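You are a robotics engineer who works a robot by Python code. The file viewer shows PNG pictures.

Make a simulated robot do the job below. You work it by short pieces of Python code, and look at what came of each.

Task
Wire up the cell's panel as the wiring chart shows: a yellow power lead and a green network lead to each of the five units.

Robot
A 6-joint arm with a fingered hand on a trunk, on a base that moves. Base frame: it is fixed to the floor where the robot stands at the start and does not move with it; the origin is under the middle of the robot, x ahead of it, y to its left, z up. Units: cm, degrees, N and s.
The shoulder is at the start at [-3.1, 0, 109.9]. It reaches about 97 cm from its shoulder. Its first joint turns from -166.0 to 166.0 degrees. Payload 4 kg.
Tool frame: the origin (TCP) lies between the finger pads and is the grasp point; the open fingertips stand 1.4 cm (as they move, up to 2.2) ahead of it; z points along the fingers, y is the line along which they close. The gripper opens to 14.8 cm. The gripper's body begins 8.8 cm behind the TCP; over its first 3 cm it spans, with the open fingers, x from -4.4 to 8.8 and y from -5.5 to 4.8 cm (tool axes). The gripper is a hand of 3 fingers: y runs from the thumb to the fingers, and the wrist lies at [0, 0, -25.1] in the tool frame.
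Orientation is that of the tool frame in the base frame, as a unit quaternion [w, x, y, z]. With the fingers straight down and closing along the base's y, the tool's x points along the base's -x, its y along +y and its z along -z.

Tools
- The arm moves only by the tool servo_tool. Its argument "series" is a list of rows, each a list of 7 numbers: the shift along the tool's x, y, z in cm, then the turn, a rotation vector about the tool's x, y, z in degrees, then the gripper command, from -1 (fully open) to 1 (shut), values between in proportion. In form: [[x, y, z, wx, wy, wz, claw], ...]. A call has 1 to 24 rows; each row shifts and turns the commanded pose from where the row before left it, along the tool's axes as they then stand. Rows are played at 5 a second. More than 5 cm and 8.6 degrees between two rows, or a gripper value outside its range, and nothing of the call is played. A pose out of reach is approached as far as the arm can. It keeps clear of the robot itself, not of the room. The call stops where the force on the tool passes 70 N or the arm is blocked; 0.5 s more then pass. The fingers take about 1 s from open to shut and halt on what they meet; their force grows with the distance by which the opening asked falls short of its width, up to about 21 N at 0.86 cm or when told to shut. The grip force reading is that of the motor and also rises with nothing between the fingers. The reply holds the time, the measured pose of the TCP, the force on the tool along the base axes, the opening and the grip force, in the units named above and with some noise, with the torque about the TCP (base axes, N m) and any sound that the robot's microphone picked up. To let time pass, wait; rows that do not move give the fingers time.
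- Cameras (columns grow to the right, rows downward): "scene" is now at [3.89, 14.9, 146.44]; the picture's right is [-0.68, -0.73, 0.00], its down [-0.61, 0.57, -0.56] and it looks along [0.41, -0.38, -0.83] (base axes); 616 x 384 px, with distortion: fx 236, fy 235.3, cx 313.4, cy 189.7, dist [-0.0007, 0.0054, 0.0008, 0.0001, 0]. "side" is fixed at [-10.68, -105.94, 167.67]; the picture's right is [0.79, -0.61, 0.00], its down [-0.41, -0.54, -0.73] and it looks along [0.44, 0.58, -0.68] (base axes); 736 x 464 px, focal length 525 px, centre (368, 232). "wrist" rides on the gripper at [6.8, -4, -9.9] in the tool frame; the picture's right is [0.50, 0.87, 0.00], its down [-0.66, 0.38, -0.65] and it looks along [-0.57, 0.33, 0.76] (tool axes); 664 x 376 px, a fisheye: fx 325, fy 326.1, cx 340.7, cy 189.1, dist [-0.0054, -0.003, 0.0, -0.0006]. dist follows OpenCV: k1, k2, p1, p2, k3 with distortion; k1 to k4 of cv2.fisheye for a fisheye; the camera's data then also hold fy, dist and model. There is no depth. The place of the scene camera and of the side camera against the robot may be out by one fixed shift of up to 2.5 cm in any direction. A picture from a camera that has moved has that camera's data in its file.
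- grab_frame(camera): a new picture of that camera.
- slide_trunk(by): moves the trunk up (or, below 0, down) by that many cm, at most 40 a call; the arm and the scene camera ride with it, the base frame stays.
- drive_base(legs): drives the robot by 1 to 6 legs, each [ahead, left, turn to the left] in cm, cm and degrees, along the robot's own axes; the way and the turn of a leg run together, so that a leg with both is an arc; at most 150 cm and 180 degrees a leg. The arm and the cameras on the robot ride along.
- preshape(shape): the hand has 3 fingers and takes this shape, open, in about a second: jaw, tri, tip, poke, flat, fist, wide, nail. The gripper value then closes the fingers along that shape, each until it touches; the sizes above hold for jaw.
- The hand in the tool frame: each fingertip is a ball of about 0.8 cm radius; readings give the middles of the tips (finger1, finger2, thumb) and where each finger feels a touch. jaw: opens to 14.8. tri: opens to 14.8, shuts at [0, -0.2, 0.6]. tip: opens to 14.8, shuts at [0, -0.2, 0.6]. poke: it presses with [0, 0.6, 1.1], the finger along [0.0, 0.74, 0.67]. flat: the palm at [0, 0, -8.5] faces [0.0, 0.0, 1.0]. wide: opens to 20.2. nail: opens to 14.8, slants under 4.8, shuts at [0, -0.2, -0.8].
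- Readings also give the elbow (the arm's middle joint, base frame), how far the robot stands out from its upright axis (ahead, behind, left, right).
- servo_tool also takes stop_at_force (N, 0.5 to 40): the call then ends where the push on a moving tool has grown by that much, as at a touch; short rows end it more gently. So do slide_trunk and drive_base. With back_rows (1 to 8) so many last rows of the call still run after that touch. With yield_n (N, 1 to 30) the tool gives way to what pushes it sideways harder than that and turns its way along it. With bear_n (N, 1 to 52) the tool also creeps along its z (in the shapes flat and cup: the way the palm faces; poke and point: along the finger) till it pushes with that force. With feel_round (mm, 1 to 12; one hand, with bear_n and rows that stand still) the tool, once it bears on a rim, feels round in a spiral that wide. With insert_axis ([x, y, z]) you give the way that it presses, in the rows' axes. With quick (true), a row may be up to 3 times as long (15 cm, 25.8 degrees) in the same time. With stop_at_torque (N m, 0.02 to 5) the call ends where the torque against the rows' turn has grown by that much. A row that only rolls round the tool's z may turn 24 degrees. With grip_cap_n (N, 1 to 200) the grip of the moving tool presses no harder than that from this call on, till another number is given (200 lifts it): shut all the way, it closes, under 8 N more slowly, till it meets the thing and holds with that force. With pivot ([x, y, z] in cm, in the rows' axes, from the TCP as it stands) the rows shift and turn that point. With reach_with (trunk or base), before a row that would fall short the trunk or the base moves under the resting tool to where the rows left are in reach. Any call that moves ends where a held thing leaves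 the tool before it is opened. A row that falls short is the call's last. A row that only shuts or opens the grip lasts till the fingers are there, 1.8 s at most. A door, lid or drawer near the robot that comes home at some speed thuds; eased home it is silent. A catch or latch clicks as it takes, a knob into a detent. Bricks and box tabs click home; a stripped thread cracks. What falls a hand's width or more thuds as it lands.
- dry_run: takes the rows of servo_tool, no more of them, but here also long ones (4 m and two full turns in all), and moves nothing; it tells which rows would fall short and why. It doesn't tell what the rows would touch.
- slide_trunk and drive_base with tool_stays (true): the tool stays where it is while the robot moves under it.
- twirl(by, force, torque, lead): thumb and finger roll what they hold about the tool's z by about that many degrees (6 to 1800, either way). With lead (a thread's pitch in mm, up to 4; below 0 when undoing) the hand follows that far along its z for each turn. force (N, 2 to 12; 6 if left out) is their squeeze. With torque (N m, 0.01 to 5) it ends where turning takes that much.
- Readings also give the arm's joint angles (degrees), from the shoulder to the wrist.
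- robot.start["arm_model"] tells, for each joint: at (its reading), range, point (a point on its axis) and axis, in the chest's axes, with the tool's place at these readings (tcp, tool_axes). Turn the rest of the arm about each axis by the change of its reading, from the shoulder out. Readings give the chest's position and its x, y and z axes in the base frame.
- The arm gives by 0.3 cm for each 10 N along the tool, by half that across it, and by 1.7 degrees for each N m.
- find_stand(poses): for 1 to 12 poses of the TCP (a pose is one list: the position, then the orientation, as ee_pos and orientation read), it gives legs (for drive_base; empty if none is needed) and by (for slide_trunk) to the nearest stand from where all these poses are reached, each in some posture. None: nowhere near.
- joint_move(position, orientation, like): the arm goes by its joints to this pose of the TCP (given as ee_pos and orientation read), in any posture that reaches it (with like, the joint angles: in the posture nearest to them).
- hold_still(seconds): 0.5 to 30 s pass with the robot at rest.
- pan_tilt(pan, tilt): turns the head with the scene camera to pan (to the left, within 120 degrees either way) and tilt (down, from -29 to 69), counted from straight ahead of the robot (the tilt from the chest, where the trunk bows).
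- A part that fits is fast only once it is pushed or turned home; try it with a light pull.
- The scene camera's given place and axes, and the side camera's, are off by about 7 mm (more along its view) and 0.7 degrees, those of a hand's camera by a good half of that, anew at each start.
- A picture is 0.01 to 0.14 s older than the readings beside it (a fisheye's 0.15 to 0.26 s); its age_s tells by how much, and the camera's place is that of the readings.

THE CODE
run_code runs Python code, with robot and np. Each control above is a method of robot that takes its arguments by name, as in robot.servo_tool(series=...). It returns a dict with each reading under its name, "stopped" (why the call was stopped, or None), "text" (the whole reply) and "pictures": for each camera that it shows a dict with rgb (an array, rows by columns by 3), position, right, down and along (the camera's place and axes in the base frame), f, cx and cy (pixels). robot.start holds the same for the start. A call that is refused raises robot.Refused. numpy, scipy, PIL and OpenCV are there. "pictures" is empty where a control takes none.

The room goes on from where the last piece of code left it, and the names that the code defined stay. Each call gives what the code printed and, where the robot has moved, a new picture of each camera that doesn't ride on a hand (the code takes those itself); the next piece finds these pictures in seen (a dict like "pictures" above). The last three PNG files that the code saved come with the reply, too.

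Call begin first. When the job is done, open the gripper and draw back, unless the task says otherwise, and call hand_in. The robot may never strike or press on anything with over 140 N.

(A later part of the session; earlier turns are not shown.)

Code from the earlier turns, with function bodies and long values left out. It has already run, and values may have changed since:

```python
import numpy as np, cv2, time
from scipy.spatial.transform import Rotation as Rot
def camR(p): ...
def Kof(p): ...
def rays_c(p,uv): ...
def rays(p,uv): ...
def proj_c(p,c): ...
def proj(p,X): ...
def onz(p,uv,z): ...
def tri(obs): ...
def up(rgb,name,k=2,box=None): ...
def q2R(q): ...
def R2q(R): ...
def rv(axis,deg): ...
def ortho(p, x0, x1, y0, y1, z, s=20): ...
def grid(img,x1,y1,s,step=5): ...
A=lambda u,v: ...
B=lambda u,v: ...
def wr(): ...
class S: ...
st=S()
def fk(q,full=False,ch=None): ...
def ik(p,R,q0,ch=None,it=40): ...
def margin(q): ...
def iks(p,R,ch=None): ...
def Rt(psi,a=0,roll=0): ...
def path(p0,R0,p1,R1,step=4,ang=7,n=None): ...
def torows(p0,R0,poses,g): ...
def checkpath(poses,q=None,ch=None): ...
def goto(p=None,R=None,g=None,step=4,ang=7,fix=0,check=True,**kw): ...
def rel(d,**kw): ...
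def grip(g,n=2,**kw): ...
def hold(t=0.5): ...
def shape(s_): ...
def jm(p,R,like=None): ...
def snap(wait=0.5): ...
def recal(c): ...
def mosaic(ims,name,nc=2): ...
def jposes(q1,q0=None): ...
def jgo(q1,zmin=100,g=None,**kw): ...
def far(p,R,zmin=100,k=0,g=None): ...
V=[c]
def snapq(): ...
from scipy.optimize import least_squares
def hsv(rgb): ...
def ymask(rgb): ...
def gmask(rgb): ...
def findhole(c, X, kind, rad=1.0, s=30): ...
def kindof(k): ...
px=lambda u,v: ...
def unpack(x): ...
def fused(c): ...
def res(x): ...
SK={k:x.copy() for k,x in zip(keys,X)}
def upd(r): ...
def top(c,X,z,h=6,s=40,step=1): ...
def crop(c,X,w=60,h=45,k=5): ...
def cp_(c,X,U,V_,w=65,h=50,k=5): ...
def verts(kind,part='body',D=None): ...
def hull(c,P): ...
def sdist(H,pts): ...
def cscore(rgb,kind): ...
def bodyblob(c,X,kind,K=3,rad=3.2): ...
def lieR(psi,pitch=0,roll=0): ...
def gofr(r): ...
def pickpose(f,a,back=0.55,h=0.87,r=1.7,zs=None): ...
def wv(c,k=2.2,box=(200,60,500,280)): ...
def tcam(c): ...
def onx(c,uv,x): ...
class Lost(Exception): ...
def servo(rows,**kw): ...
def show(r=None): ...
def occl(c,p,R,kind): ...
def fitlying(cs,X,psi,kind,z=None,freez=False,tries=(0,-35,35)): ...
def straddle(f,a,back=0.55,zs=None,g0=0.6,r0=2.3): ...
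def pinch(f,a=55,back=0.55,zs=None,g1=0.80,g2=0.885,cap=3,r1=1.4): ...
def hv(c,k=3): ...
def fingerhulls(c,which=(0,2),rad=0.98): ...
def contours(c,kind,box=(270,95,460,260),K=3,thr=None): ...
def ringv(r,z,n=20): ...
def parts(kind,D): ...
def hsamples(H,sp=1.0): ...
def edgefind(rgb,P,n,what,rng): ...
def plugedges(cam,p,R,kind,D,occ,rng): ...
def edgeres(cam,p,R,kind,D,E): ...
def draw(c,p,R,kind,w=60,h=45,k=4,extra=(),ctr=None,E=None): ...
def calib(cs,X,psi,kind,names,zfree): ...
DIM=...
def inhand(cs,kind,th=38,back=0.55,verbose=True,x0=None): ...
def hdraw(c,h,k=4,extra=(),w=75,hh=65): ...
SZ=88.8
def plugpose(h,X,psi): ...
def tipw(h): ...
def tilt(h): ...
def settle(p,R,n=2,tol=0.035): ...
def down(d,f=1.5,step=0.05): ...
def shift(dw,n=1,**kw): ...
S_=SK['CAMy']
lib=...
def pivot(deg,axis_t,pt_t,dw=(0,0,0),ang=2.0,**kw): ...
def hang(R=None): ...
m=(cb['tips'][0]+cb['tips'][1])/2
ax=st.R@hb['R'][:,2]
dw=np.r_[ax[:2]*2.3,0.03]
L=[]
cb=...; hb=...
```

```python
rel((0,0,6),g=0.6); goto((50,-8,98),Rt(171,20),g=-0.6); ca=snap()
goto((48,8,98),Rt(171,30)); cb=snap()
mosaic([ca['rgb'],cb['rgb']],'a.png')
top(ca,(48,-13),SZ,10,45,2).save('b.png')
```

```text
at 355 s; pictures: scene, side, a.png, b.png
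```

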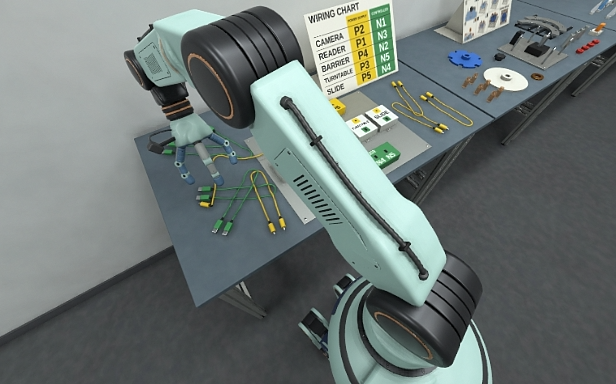

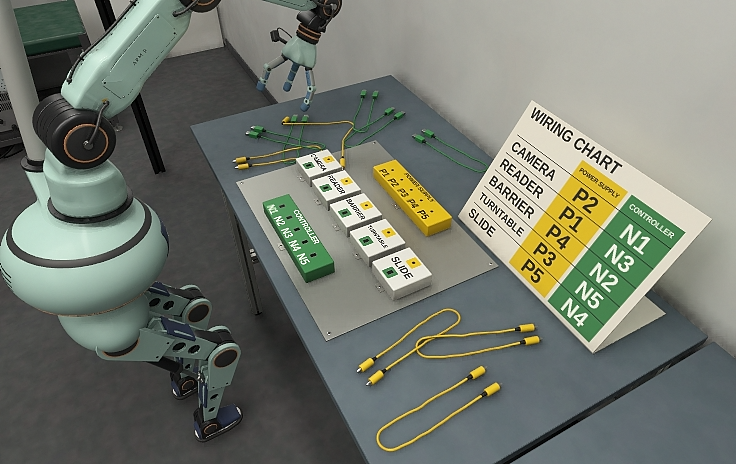

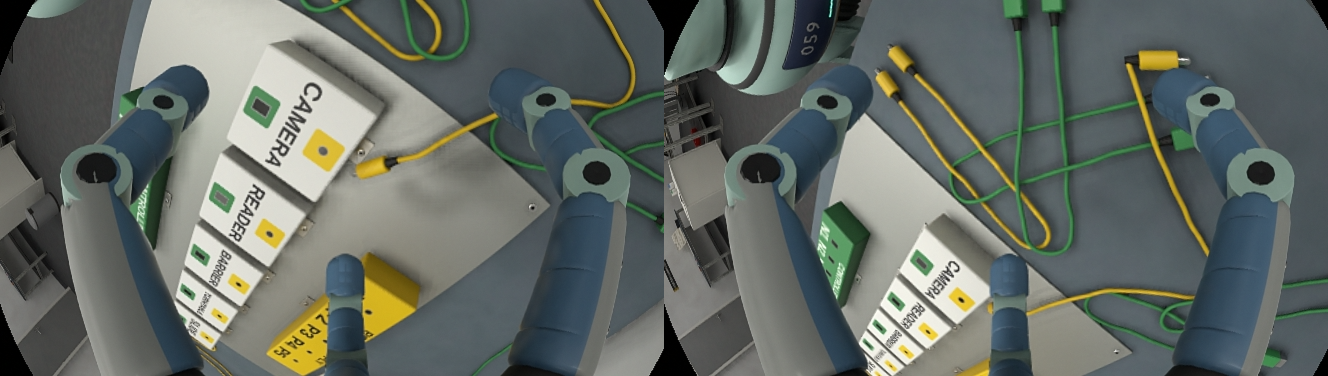

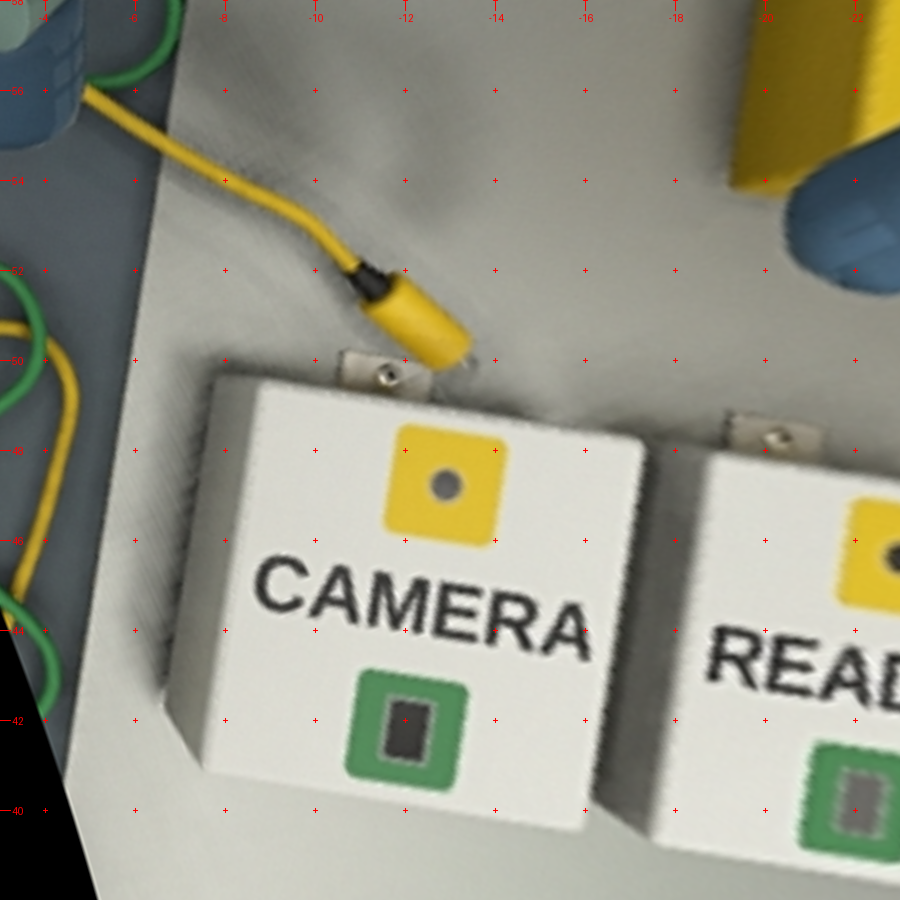

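```python
U=np.array([np.cos(np.radians(-9.0)),np.sin(np.radians(-9.0)),0]); W_=np.array([-U[1],U[0],0])
def uvw(X): return np.array([X@U,X@W_,X[2]])
def xyz(u,v,z=SZ): return u*U+v*W_+np.array([0,0,z])
def topuv(c,u0,u1,v0,v1,z,s=20,step=2):
    vs=np.arange(v1,v0,-1/s); us=np.arange(u1,u0,-1/s); Vv,Uu=np.meshgrid(vs,us)
    uv=proj(c,Uu.ravel()[:,None]*U+Vv.ravel()[:,None]*W_+[0,0,z]).astype(np.float32)
    return grid(cv2.remap(c['rgb'],uv[:,0].reshape(Uu.shape),uv[:,1].reshape(Uu.shape),cv2.INTER_CUBIC),u1,v1,s,step)
print({k:np.round(uvw(x)[:2],2).tolist() for k,x in SK.items()})
mosaic([topuv(V[3],55,66,-41,-10,SZ,40,1),topuv(V[6],26,37,-41,-10,SZ,40,1)],'a.png',1)
f=fitlying(ca,(51.3,-12.7),228,'y',z=85.9); print(f['x'],f['err'])
```

```text
{'N1': [31.66, -16.83], 'N2': [31.65, -21.24], 'N3': [31.64, -25.64], 'N4': [31.63, -30.05], 'N5': [31.62, -34.46], 'P1': [60.67, -16.85], 'P2': [60.67, -21.26], 'P3': [60.67, -25.67], 'P4': [60.66, -30.08], 'P5': [60.68, -34.52], 'CAMy': [48.71, -5.24], 'REAy': [48.7, -15.44], 'BARy': [48.69, -25.66], 'TURy': [48.69, -35.91], 'SLIy': [48.68, -46.15], 'CAMg': [43.2, -5.24], 'REAg': [43.19, -15.44], 'BARg': [43.19, -25.65], 'TURg': [43.18, -35.88], 'SLIg': [43.16, -46.14]}
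[ 50.75 -14.   228.77  85.9   -0.    -0.  ] 0.38733239604018466
at 355 s; pictures: a.png
```

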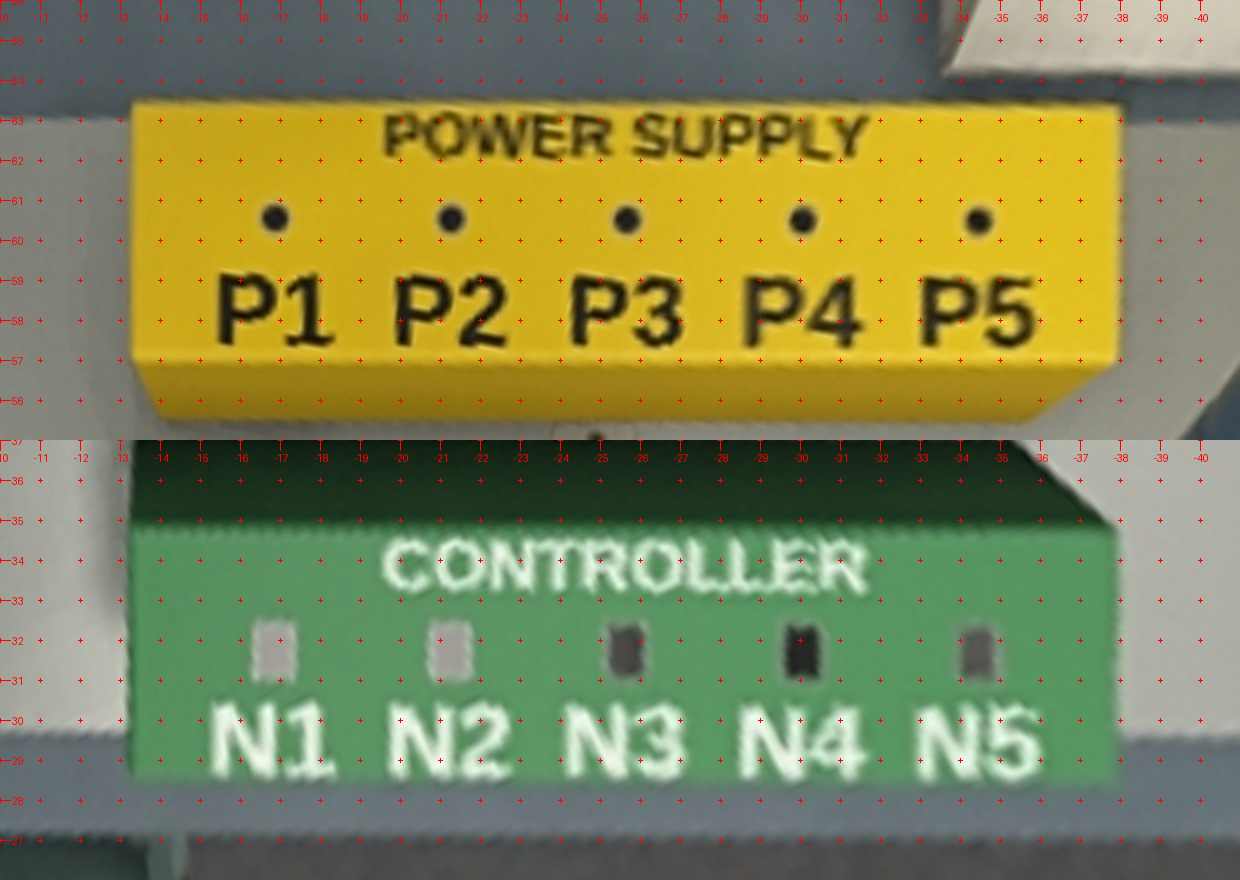

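```python
CORN={'CAM_FL':(41.55,-0.9,126),'CAM_BL':(50.4,-0.9,36),'SLI_FR':(41.52,-50.5,216),'SLI_BR':(50.38,-50.5,306),'N_FL':(28.45,-13.27,126),'N_BL':(34.85,-13.27,36),'N_FR':(28.45,-38.03,216),'N_BR':(34.85,-38.03,306),'P_FL':(57.15,-13.27,126),'P_BL':(63.6,-13.27,36),'P_FR':(57.15,-38.05,216),'P_BR':(63.6,-38.05,306)}
far((46,15,94),Rt(70,30),zmin=92,g=-0.3); c=snap()
f=fitlying(c,(46,16),50,'y'); print(f['x'],f['err'])
mosaic([top(c,(46,14),85.6,10,32,2),draw(c,f['p'],f['R'],'y',80,80,4)],'a.png')
```

```text
[50.49 14.3  32.43 85.65  0.    0.  ] 0.33301277287139186
at 359 s; pictures: scene, side, a.png
```

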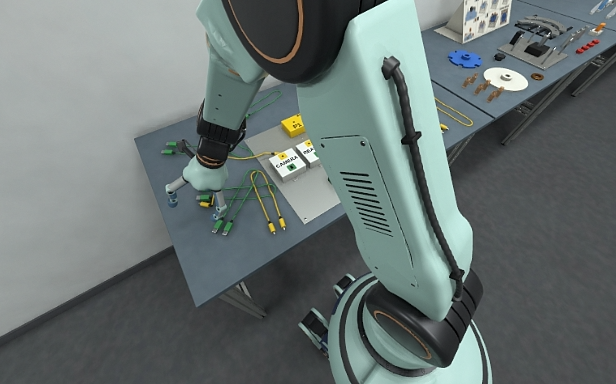

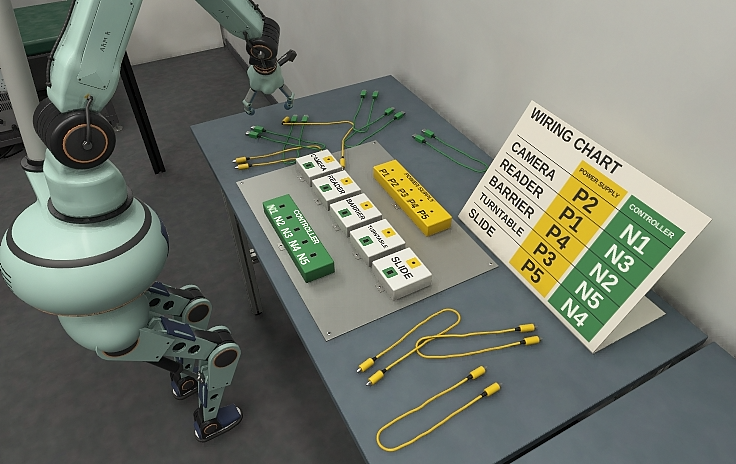

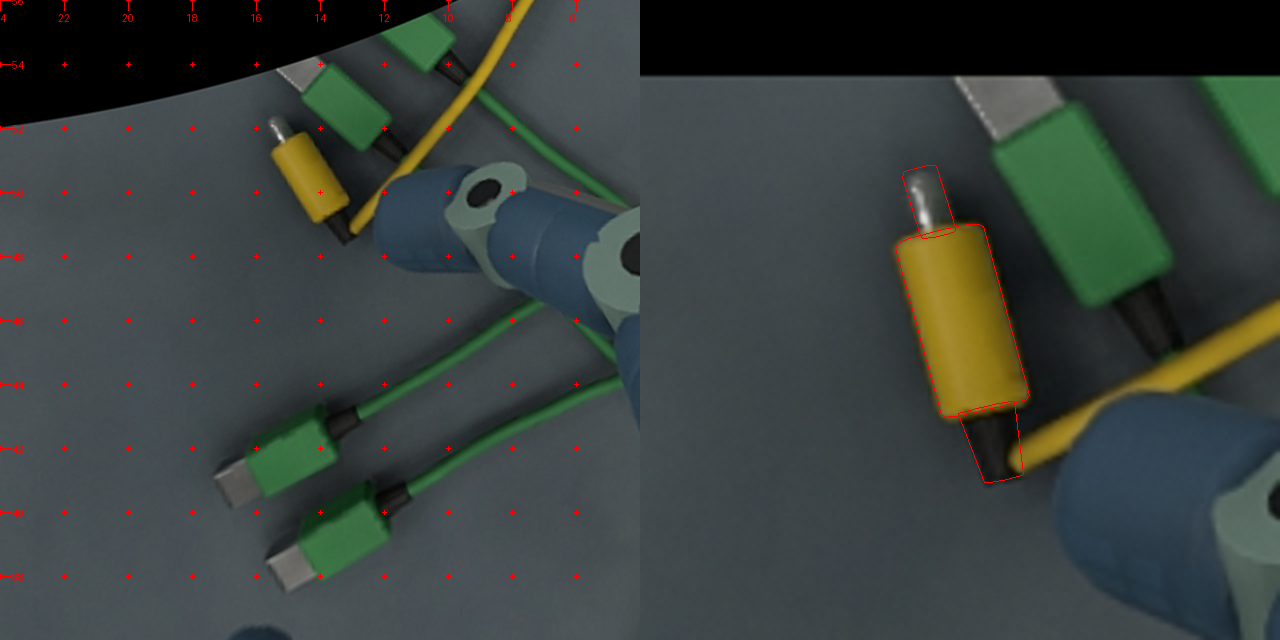

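```python
PZ=85.25
rel((0,0,4)); far((51,-12.5,93),Rt(225,35),zmin=92,g=0.1); c=snap()
f=fitlying(c,(50.75,-14),228,'y',z=PZ+.65,tries=(0,)); print(f['x'],f['err'])
f['psi']-=4
dz=straddle(f,55,1.75,PZ,0.72,1.83); show()
p2,R=pickpose(f,55,1.75,r=1.25,zs=PZ); p2[2]+=dz+0.02
goto(p2,R,g=0.86,step=0.1,grip_cap_n=3); hold(); grip(0.96); cb=snap(); show()
mosaic([draw(c,f['p'],f['R'],'y',85,75,3),hv(cb)],'a.png')
```

```text
[ 51.11 -13.71 228.03  85.9    0.    -0.  ] 0.14680286053674863
touch dz 0.12 [[1.71, 1.6, 1.05], [-1.96, 1.57, 1.04], None]
p [ 52.42 -12.43  87.33] F [-0.2, -0.2, 2.1] w 2.12 gf 0.2 tips [[1.61, 0.91, 0.66], [-1.65, 0.93, 0.64], [-0.06, -1.79, 0.63]] {'touch': [[1.71, 1.6, 1.05], [-1.96, 1.57, 1.04], None]} [stop]
p [ 52.4  -12.43  87.08] F [0.78, 0.53, 0.47] w 1.19 gf 3.1 tips [[0.96, 0.56, 0.48], [-1.07, 0.47, 0.55], [0.0, -1.31, 0.54]] {'touch': [[0.24, 0.26, 0.43], [-0.43, 0.29, 0.7], [-0.14, -0.61, 0.81]]}
at 374 s; pictures: scene, side, a.png
```

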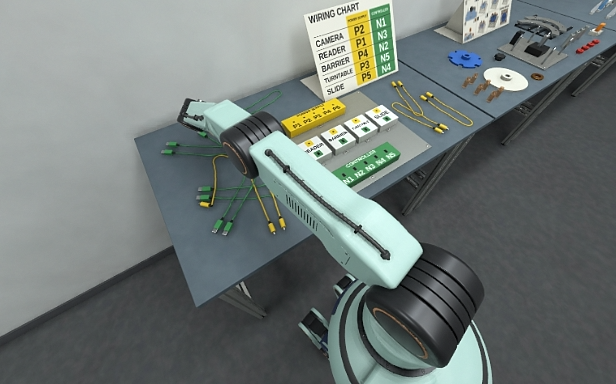

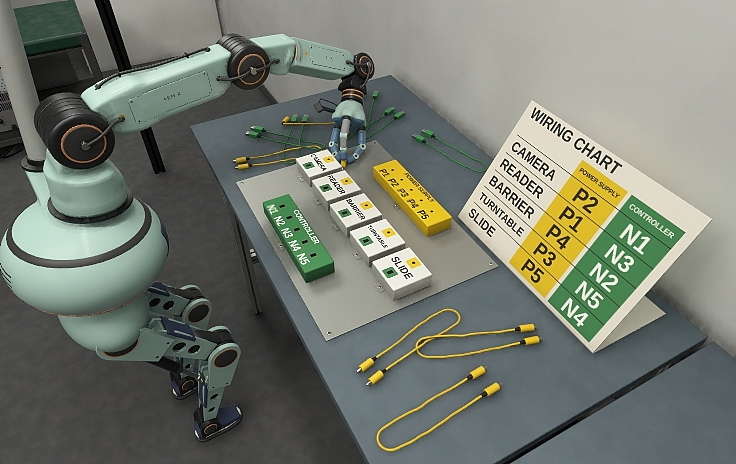

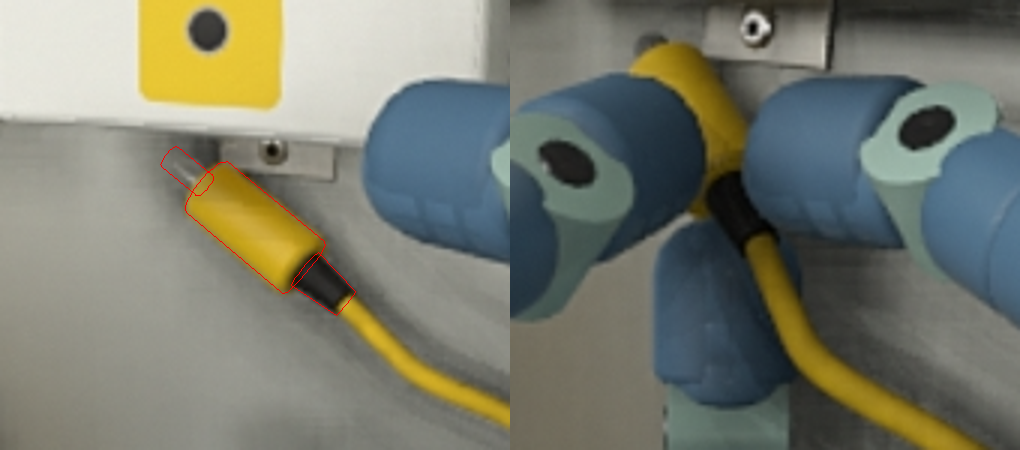

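```python
L=[]
rel((0.1,0.3,0.6),step=0.2); L.append(hv(snap())); show()
goto(st.p+[0.8,4,0],Rt(240,55),step=0.6,ang=3); L.append(hv(snap())); show()
mosaic(L,'a.png')
```

```text
p [ 52.49 -12.28  87.65] F [0.23, 0.01, 0.0] w 1.02 gf 3.1 tips [[0.9, 0.48, 0.49], [-0.87, 0.47, 0.66], [0.0, -1.22, 0.54]] {'touch': [[0.3, 0.17, 0.62], [-0.29, 0.35, 0.61], [0.0, -0.62, 1.0]]} 
p [53.28 -8.11 87.65] F [0.15, 0.13, -0.11] w 1.02 gf 2.8 tips [[0.9, 0.48, 0.49], [-0.87, 0.47, 0.66], [0.0, -1.22, 0.54]] {'touch': [[0.25, 0.16, 0.52], [-0.32, 0.26, 0.57], [0.07, -0.69, 1.02]]}
at 378 s; pictures: scene, side, a.png
```

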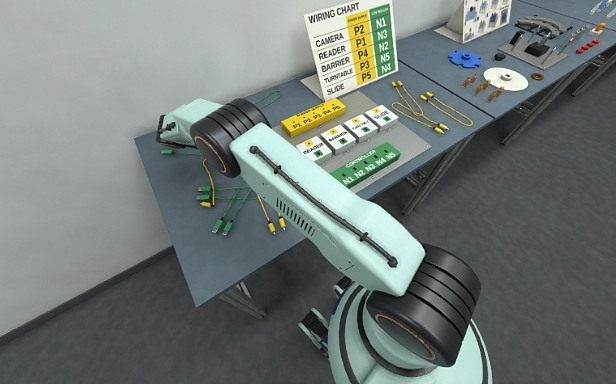

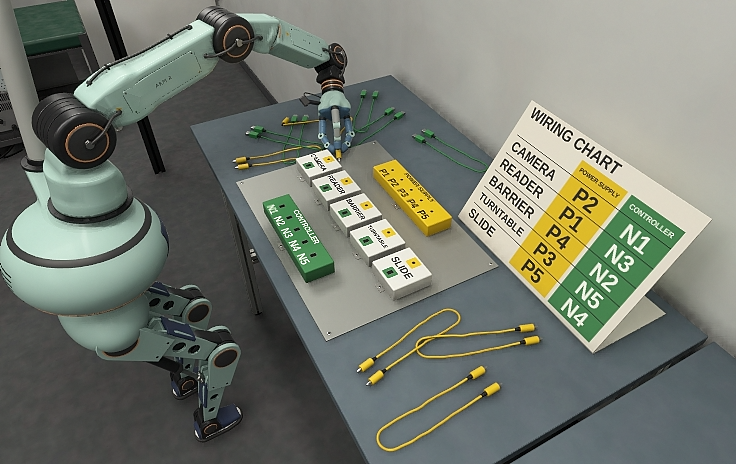

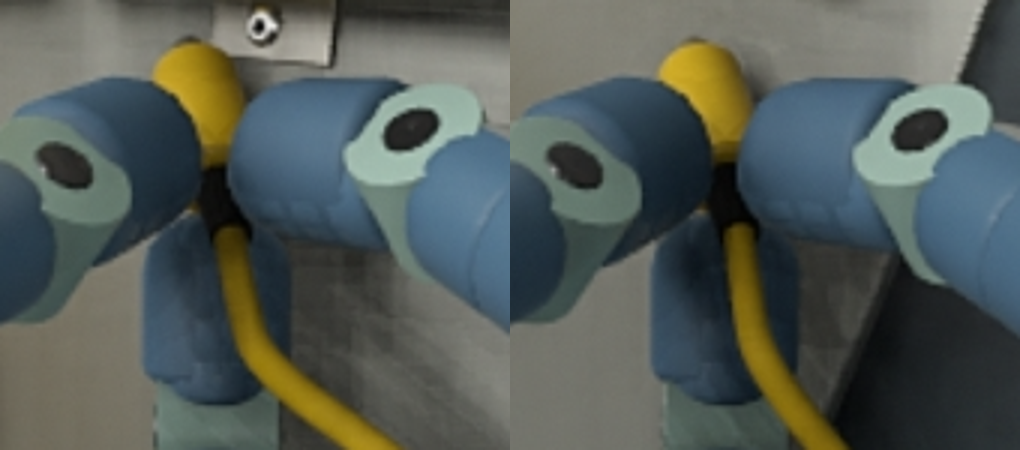

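```python
L=[]
goto(st.p+[0,1,1.5],Rt(240,50),step=0.5,ang=3)
c=snap(); h=inhand(c,'y',25,1.7); L.append(hdraw(c,h,3))
try:
    for cap in (6,10,15,21):
        grip(1.0,2,grip_cap_n=cap); c=snap(1); show(); h=inhand(c,'y',25,1.7); L.append(hdraw(c,h,3))
finally: mosaic(L,'a.png',3)
```

```text
inhand tip [-0.53  0.2   5.51] ang [-2.3 -5.8 -0. ] fing [ 0.    0.47 -2.68] n [50, 0, 0] err 0.06
p [53.34 -7.13 89.18] F [-0.05, -0.12, -0.07] w 0.89 gf 6.2 tips [[0.8, 0.43, 0.32], [-0.81, 0.42, 0.35], [-0.01, -0.94, 0.56]] {'touch': [[0.3, 0.05, 0.56], [-0.29, 0.01, 0.59], [-0.01, -0.39, 0.53]]} 
inhand tip [-0.61  0.15  5.57] ang [-1.4 -6.7 -0. ] fing [ 0.    0.41 -3.02] n [50, 0, 0] err 0.09
p [53.33 -7.13 89.18] F [0.13, 0.08, -0.25] w 0.94 gf 9.9 tips [[0.65, 0.47, 0.47], [-0.81, 0.42, 0.35], [0.01, -1.05, 0.35]] {'touch': [[0.3, 0.08, 0.48], [-0.25, 0.08, 0.49], [0.01, -0.46, 0.51]]} 
inhand tip [-0.55  0.07  5.5 ] ang [-0.7 -5.4 -0. ] fing [ 0.    0.45 -2.86] n [51, 0, 0] err 0.06
p [53.34 -7.13 89.18] F [0.15, 0.09, -0.54] w 0.92 gf 14.9 tips [[0.65, 0.47, 0.47], [-0.65, 0.4, 0.38], [-0.01, -0.88, 0.39]] {'touch': [[0.26, 0.05, 0.61], [-0.33, 0.05, 0.52], [-0.01, -0.43, 0.51]]} 
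inhand tip [-0.59  0.09  5.54] ang [-1.9 -6.7 -0. ] fing [ 0.    0.53 -2.89] n [52, 0, 0] err 0.07
p [53.33 -7.13 89.18] F [-0.02, 0.34, -0.02] w 0.92 gf 21.7 tips [[0.65, 0.47, 0.47], [-0.65, 0.4, 0.38], [-0.01, -0.88, 0.39]] {'touch': [[0.32, 0.15, 0.54], [-0.45, 0.08, 0.56], [0.04, -0.39, 0.44]]} 
inhand tip [-0.66  0.03  5.63] ang [-0.3 -7.3 -0. ] fing [ 0.    0.44 -3.  ] n [54, 0, 0] err 0.08
at 387 s; pictures: scene, side, a.png
```

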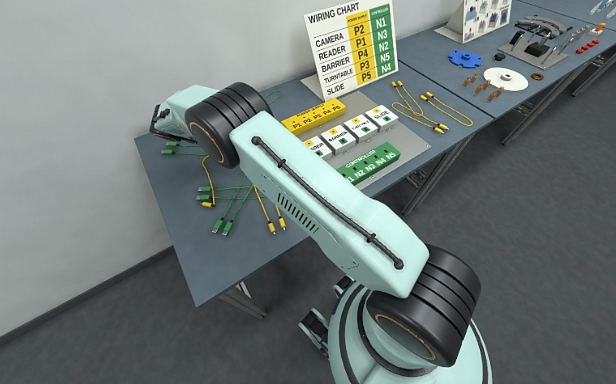

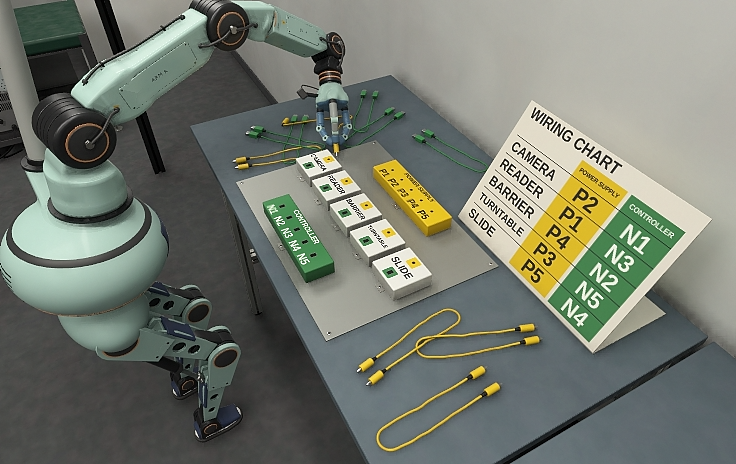

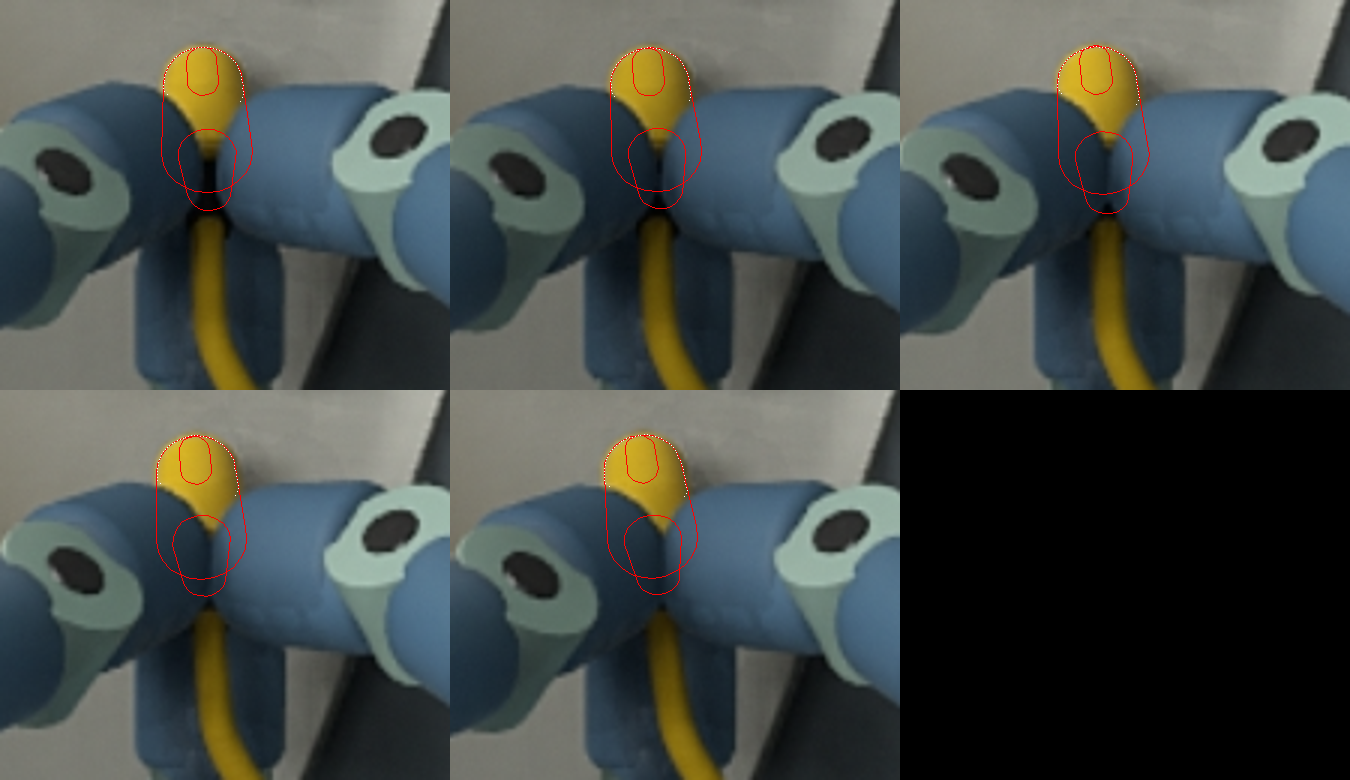

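```python
lib=r'''
def plugedges(cam,p,R,kind,D,occ,rng):
    pt=parts(kind,D); H={k:hull(cam,v@R.T+p) for k,v in pt.items()}; fromrear=(cam['position']-p)@R[:,2]<-D['L']/2; fromfront=(cam['position']-p)@R[:,2]>D['L']/2
    E={}
    for k,what in(('body',kind),('boot','dark'),('stub',kind)):
        P,n=hsamples(H[k]); ok=np.ones(len(P),bool)
        if k!='stub':
            for O in occ: ok&=sdist(O,P)>1.5
        if k=='body':
            ok&=sdist(H['boot'],P)>2
            if fromfront: ok&=sdist(H['pin'],P)>1.5
        if k=='boot':
            ok&=sdist(H['stub'],P)>1.5
            if not fromrear: ok&=sdist(H['body'],P)>1.5
        if k=='stub':
            e=proj(cam,[p-R[:,2]*(D['L']/2+D['bl']),p]); d=(e[1]-e[0])/np.linalg.norm(e[1]-e[0])
            ok&=(np.linalg.norm(P-e[0],axis=1)<0.27*cam['f']/np.linalg.norm(p-cam['position']))&((P-e[0])@d>-0.5)
        if k=='stub' and not fromrear: ok&=sdist(H['boot'],P)>0.5
        E[k]=edgefind(cam['rgb'],P[ok],n[ok],what,rng) if ok.any() else np.zeros((0,2))
    return E
def inhand3(cs,kind,back=1.8,verbose=True,x0=None,sb=0.4,tipz=None,th=5):
    if isinstance(cs,dict): cs=[cs]
    D=DIM[kind]; c=cs[0]; cts=[tcam(c) for c in cs]; occ=fingerhulls(c)
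    m=c['tips'].mean(0); R0=rv([1,0,0],th); p0=m+R0@[0,0,back]; L=D['L']/2
    un=lambda x:(p0+x[:3],R0@Rot.from_rotvec(np.radians(x[3:6])).as_matrix())
    def f(x,Es):
        p,R=un(x); l=R.T@(m-p)
        pri=[l[0]/0.03,l[1]/0.04,(l[2]+back)/sb,x[3]/25,x[4]/20,x[5]/(0.01 if kind=='y' else 30),0]
        if tipz is not None: pri[-1]=((p+R[:,2]*(L+D['pl']))@tipz[0]-tipz[1])/0.02
        return np.concatenate([edgeres(ct,p,R,kind,D,E)*.6 for ct,E in zip(cts,Es)]+[pri])
    best=None
    inis=[x0] if x0 is not None else [np.r_[R0@rv([1,0,0],a)@rv([0,1,0],b)@[0,0,back]-R0@[0,0,back],a,b,0] for a,b in((0,0),(12,0),(-12,0),(0,12),(0,-12))]
    for ini in inis:
        x=ini.copy()
        for rng in (7,5,3,2):
            p,R=un(x); Es=[plugedges(ct,p,R,kind,D,occ,rng) for ct in cts]
            s_=least_squares(f,x,loss='soft_l1',f_scale=0.5,x_scale=[.1,.1,.1,3,3,3],args=(Es,),max_nfev=15); x=s_.x
        sc_=np.sum(np.exp(-(s_.fun[:-7]/.6/.6)**2))-np.sum(s_.fun[-7:]**2)
        if best is None or sc_>best[0]: best=(sc_,x,s_,Es)
    _,x,s_,Es=best
    p,R=un(x); tip=p+R[:,2]*(L+D['pl']); err=float(np.median(np.abs(s_.fun[:-7]))/.6) if len(s_.fun)>7 else 9
    if verbose: print('inhand3 tip',tip,'ang',np.round([th+x[3],x[4],x[5]],1),'fing',R.T@(m-p),'n',[len(e) for e in Es[0].values()],'err %.2f'%err)
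    return dict(p=p,R=R,tip=tip,x=x,err=err,E=Es[0],kind=kind,th=th,back=back,n=sum(len(e) for e in Es[0].values()))
def hdraw(c,h,k=4,extra=(),w=65,hh=55):
    ct=tcam(c); ex=[c['tR'].T@(np.array(X)-c['tp']) for X in extra]
    return draw(ct,h['p'],h['R'],h['kind'],w,hh,k,ex,np.array([0,0,1.6]),h['E'])
'''
open('lib16.py','w').write(lib); exec(lib)
h=inhand3(c,'y'); L=[hdraw(c,h,5)]
goto((52,-7,96),Rt(225,25),step=1,ang=3)
p,R=plugpose(h,S_+[0,2.0,2.5],190); goto(p,R,step=1,ang=3)
c=snap(); show(); h=inhand3(c,'y'); L.append(hdraw(c,h,5,[S_])); mosaic(L,'a.png')
```

```text
inhand3 tip [ 0.01 -0.4   4.5 ] ang [ 5.   0.7 -0. ] fing [ 0.03  0.03 -1.86] n [53, 0, 16] err 0.59
p [ 47.3  -10.85  95.88] F [0.04, 0.16, -0.01] w 0.92 gf 21.1 tips [[0.65, 0.47, 0.47], [-0.65, 0.4, 0.38], [-0.02, -0.78, 0.42]] {'touch': [[0.27, 0.08, 0.63], [-0.26, 0.1, 0.61], [0.01, -0.39, 0.5]]} 
inhand3 tip [ 0.   -0.47  4.48] ang [ 6.2  0.3 -0. ] fing [ 0.01  0.05 -1.84] n [34, 0, 16] err 0.19
at 394 s; pictures: scene, side, a.png
```

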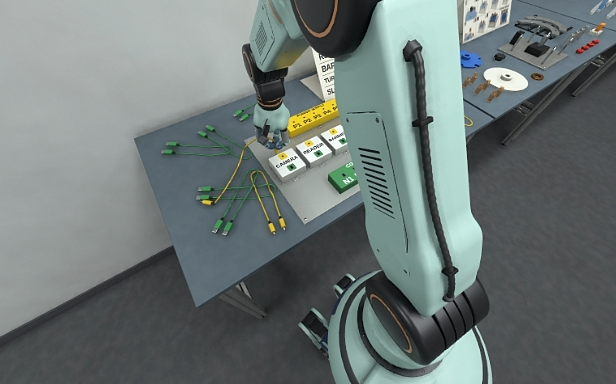

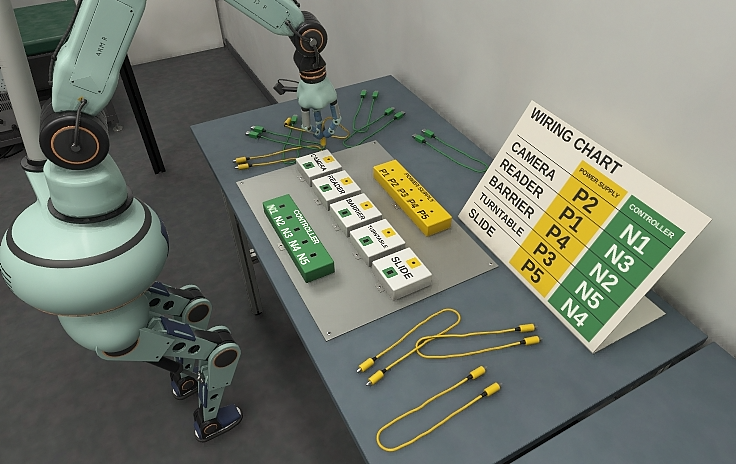

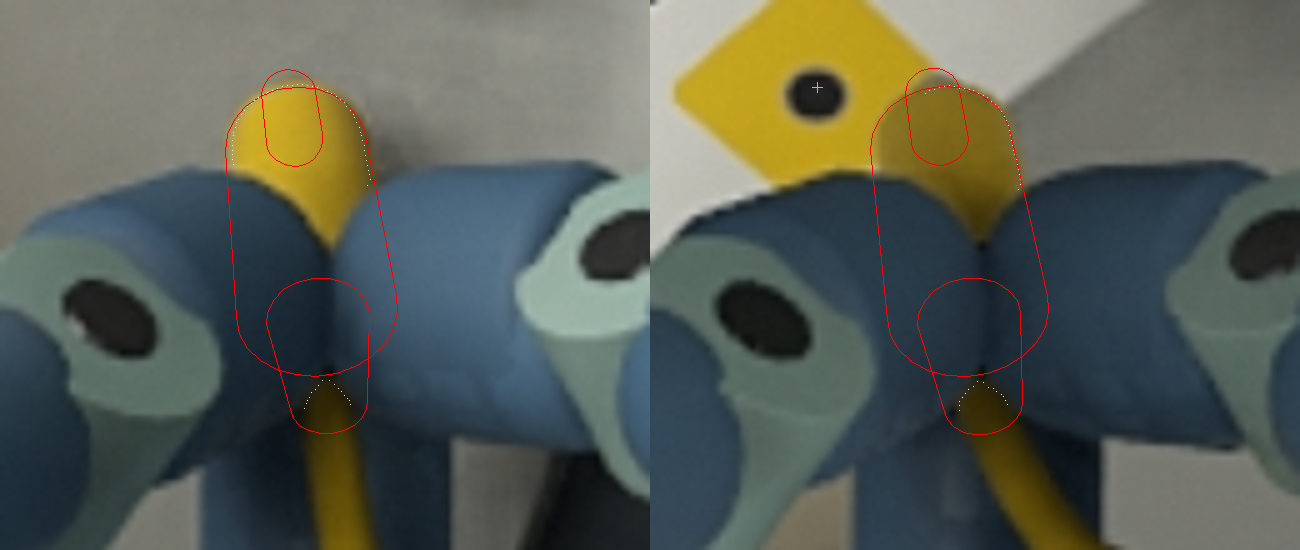

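```python
lib=r'''
def touchcal(h,X,psi,back=1.8):
    p,R=plugpose(h,np.array([X[0],X[1],X[2]+1.0]),psi); goto(p,R,step=1,ang=3); hold()
    down(2.0,1.5,0.06); c=snap(); F=st.r['mean force'][2]; dz=tipw(h)[2]-X[2]
    n=st.R.T@np.array([0,0,-1.]); d=st.p[2]-X[2]+0.02*F
    print('touch dz %.2f F %.1f'%(dz,F)); shift([0,0,0.6],2); c=snap()
    return inhand3(c,h['kind'],back=back,x0=h['x'],tipz=(n,d)),c
'''
open('lib17.py','w').write(lib); exec(lib)
psi=190
h,c=touchcal(h,xyz(47.5,-2.5),psi); L=[hdraw(c,h,4,[S_])]
p,R=plugpose(h,S_+[0.0,0,0.3],psi); goto(p,R,step=1,ang=3); settle(p,R); print(tipw(h)-S_)
down(1.3,2.0); c=snap(); print(tipw(h)-S_); show(); L.append(hdraw(c,h,4,[S_]))
mosaic(L,'a.png')
```

```text
touch dz 0.11 F 0.8
inhand3 tip [-0.03 -0.43  4.61] ang [ 6.4  0.8 -0. ] fing [ 0.09 -0.01 -1.96] n [46, 0, 15] err 0.31
[-0.03  0.09  0.3 ]
[ 0.01 -0.06 -0.19]
p [ 47.19 -12.76  93.27] F [0.39, -0.47, -0.14] w 0.87 gf 21.1 tips [[0.65, 0.47, 0.47], [-0.65, 0.4, 0.38], [-0.02, -0.78, 0.42]] {'touch': [[0.3, 0.11, 0.48], [-0.45, 0.23, 0.71], [-0.02, -0.38, 0.45]]}
at 408 s; pictures: scene, side, a.png
```

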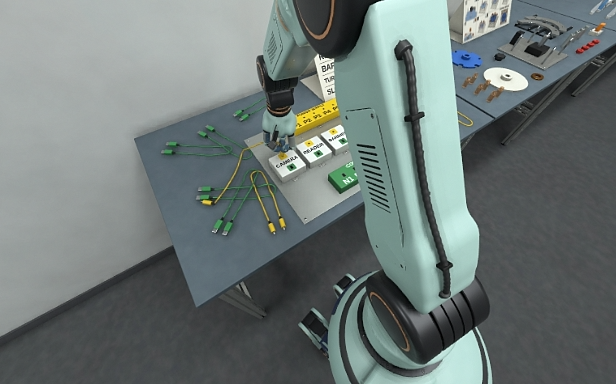

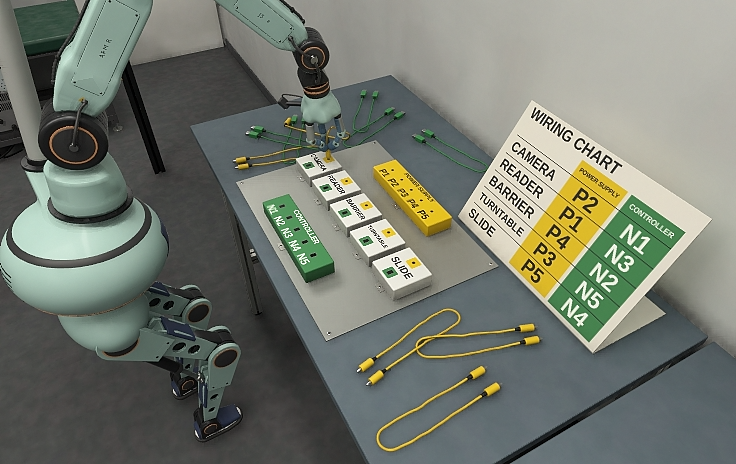

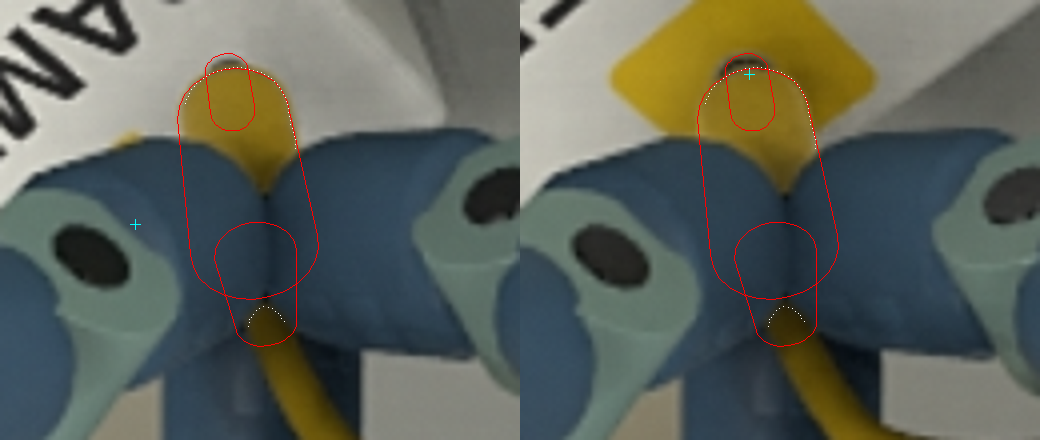

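```python
L=[]
def sounds(r): return [l for l in r['text'].split('\n') if any(w in l.lower() for w in('sound','click','hear','thud'))]
for k in range(14):
    r=shift([0,0,-0.1]); s1=sounds(r); c=snap(); F=st.r['mean force']
    print(tipw(h)-S_,F,st.r['torque'],st.r['grip_width'],s1,sounds(st.r))
    if k%3==2: L.append(hdraw(c,h,3,[S_]))
    if F[2]>14 or np.hypot(F[0],F[1])>4 or s1 or sounds(st.r): break
L.append(hdraw(c,h,3,[S_])); show(); mosaic(L,'a.png',3)
```

```text
[ 0.01 -0.06 -0.19] [0.28, -0.34, -0.01] [0.0, 0.02, 0.02] 0.87 [] []
[ 0.01 -0.06 -0.19] [0.27, -0.47, 2.5] [0.0, -0.05, -0.01] 0.88 [] []
[-0.01 -0.06 -0.28] [0.01, -0.45, 3.84] [-0.03, -0.02, -0.02] 0.88 [] []
[ 0.01 -0.05 -0.35] [0.03, -0.34, 5.07] [-0.01, 0.0, 0.01] 0.88 [] []
[-0.02 -0.04 -0.4 ] [0.78, 0.08, 6.25] [-0.02, -0.03, -0.02] 0.88 [] []
[ 0.01 -0.05 -0.4 ] [0.66, -0.71, 6.65] [-0.01, -0.05, 0.0] 0.88 [] []
[-0.03 -0.01 -0.51] [1.37, -1.13, 8.41] [-0.08, -0.01, -0.02] 0.88 [] []
[ 0.02  0.05 -0.55] [0.34, -1.15, 9.05] [-0.04, 0.0, 0.0] 0.94 [] []
[ 0.11 -0.03 -0.61] [0.24, -0.86, 10.41] [-0.06, 0.0, 0.02] 0.94 [] []
[ 0.1  -0.04 -0.58] [0.57, -0.98, 11.29] [-0.05, -0.03, -0.01] 0.94 [] []
[ 0.1  -0.09 -0.82] [0.99, -1.69, 9.19] [-0.07, 0.0, -0.01] 0.94 [] []
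[ 0.04 -0.05 -0.97] [0.56, -0.92, 8.92] [-0.01, 0.01, 0.0] 0.94 ['heard: snap'] []
p [ 47.21 -12.75  92.49] F [0.56, -0.92, 8.92] w 0.94 gf 21.2 tips [[0.65, 0.47, 0.47], [-0.65, 0.4, 0.38], [-0.02, -0.78, 0.42]] {'touch': [[0.32, 0.18, 0.53], [-0.38, 0.29, 0.84], [-0.07, -0.39, 0.48]]}
at 419 s; pictures: scene, side, a.png
```

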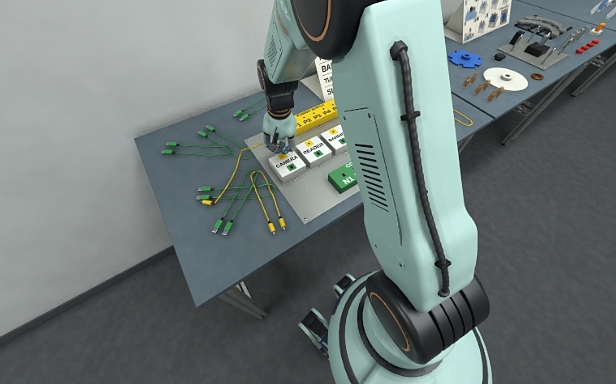

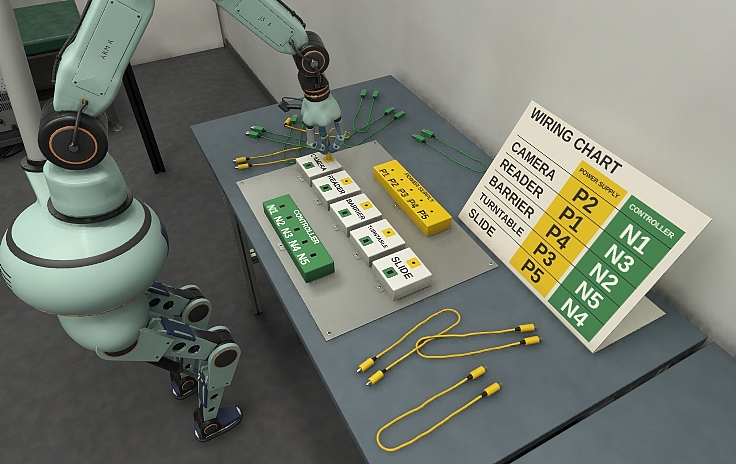

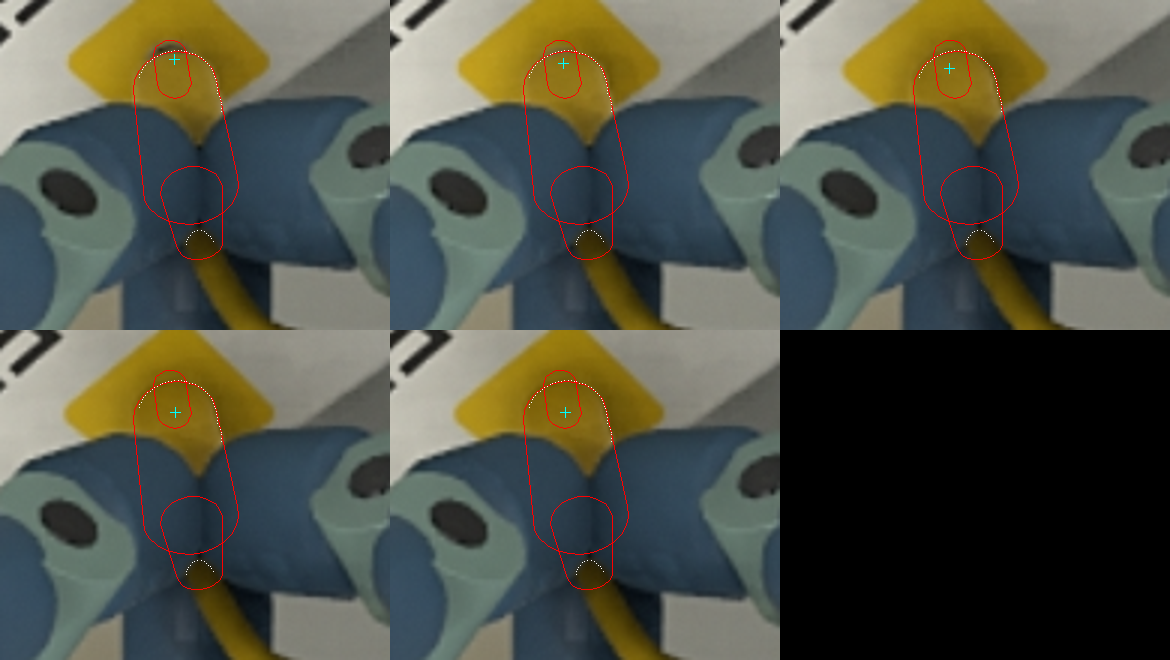

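```python
for k in range(4):
    r=shift([0,0,-0.1]); hold(); F=st.r['mean force']; print(tipw(h)-S_,F,r.get('heard'))
    if F[2]>14: break
for k in range(10):
    r=shift([0,0,0.1]); hold(); F=st.r['mean force']; print('pull',tipw(h)-S_,F,r.get('heard'))
    if F[2]<-2: break
shift([0,0,-0.08]); grip(0.6,3); ca=snap(); show()
rel((0,0,3),g=0.3,step=1); cb=snap(); 
pv=S_+[0,0,1.275]; mosaic([draw(x,pv,Rt(psi),'y',80,70,4) for x in(ca,cb)],'a.png')
```

```text
[ 0.07 -0.08 -1.  ] [1.01, -1.38, 10.83] None
[ 0.08 -0.06 -1.01] [1.06, -1.5, 11.81] None
[ 0.11 -0.07 -1.  ] [1.12, -1.62, 13.72] None
[ 0.07  0.05 -1.09] [1.33, -1.9, 15.7] None
pull [ 0.11  0.04 -1.05] [1.52, -1.91, 13.65] None
pull [ 0.08  0.06 -1.06] [1.4, -1.43, 11.41] None
pull [ 0.04  0.07 -1.07] [1.85, -1.62, 8.95] None
pull [-0.01  0.02 -1.11] [0.43, -0.45, 6.77] None
pull [ 0.   -0.08 -1.05] [1.27, -1.71, 4.69] None
pull [ 0.05 -0.04 -1.02] [0.31, -1.98, 2.33] None
pull [ 0.05 -0.04 -1.02] [1.33, -2.09, 2.69] None
pull [ 0.01 -0.02 -1.  ] [1.51, -1.6, 0.04] None
pull [-0.03 -0.07 -1.03] [0.22, -0.9, -2.27] None
p [ 47.16 -12.65  92.47] F [-0.22, -0.01, -0.23] w 2.93 gf 0.0 tips [[2.04, 1.21, 0.57], [-2.02, 1.23, 0.63], [-0.01, -2.36, 0.63]] {}
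at 434 s; pictures: scene, side, a.png
```

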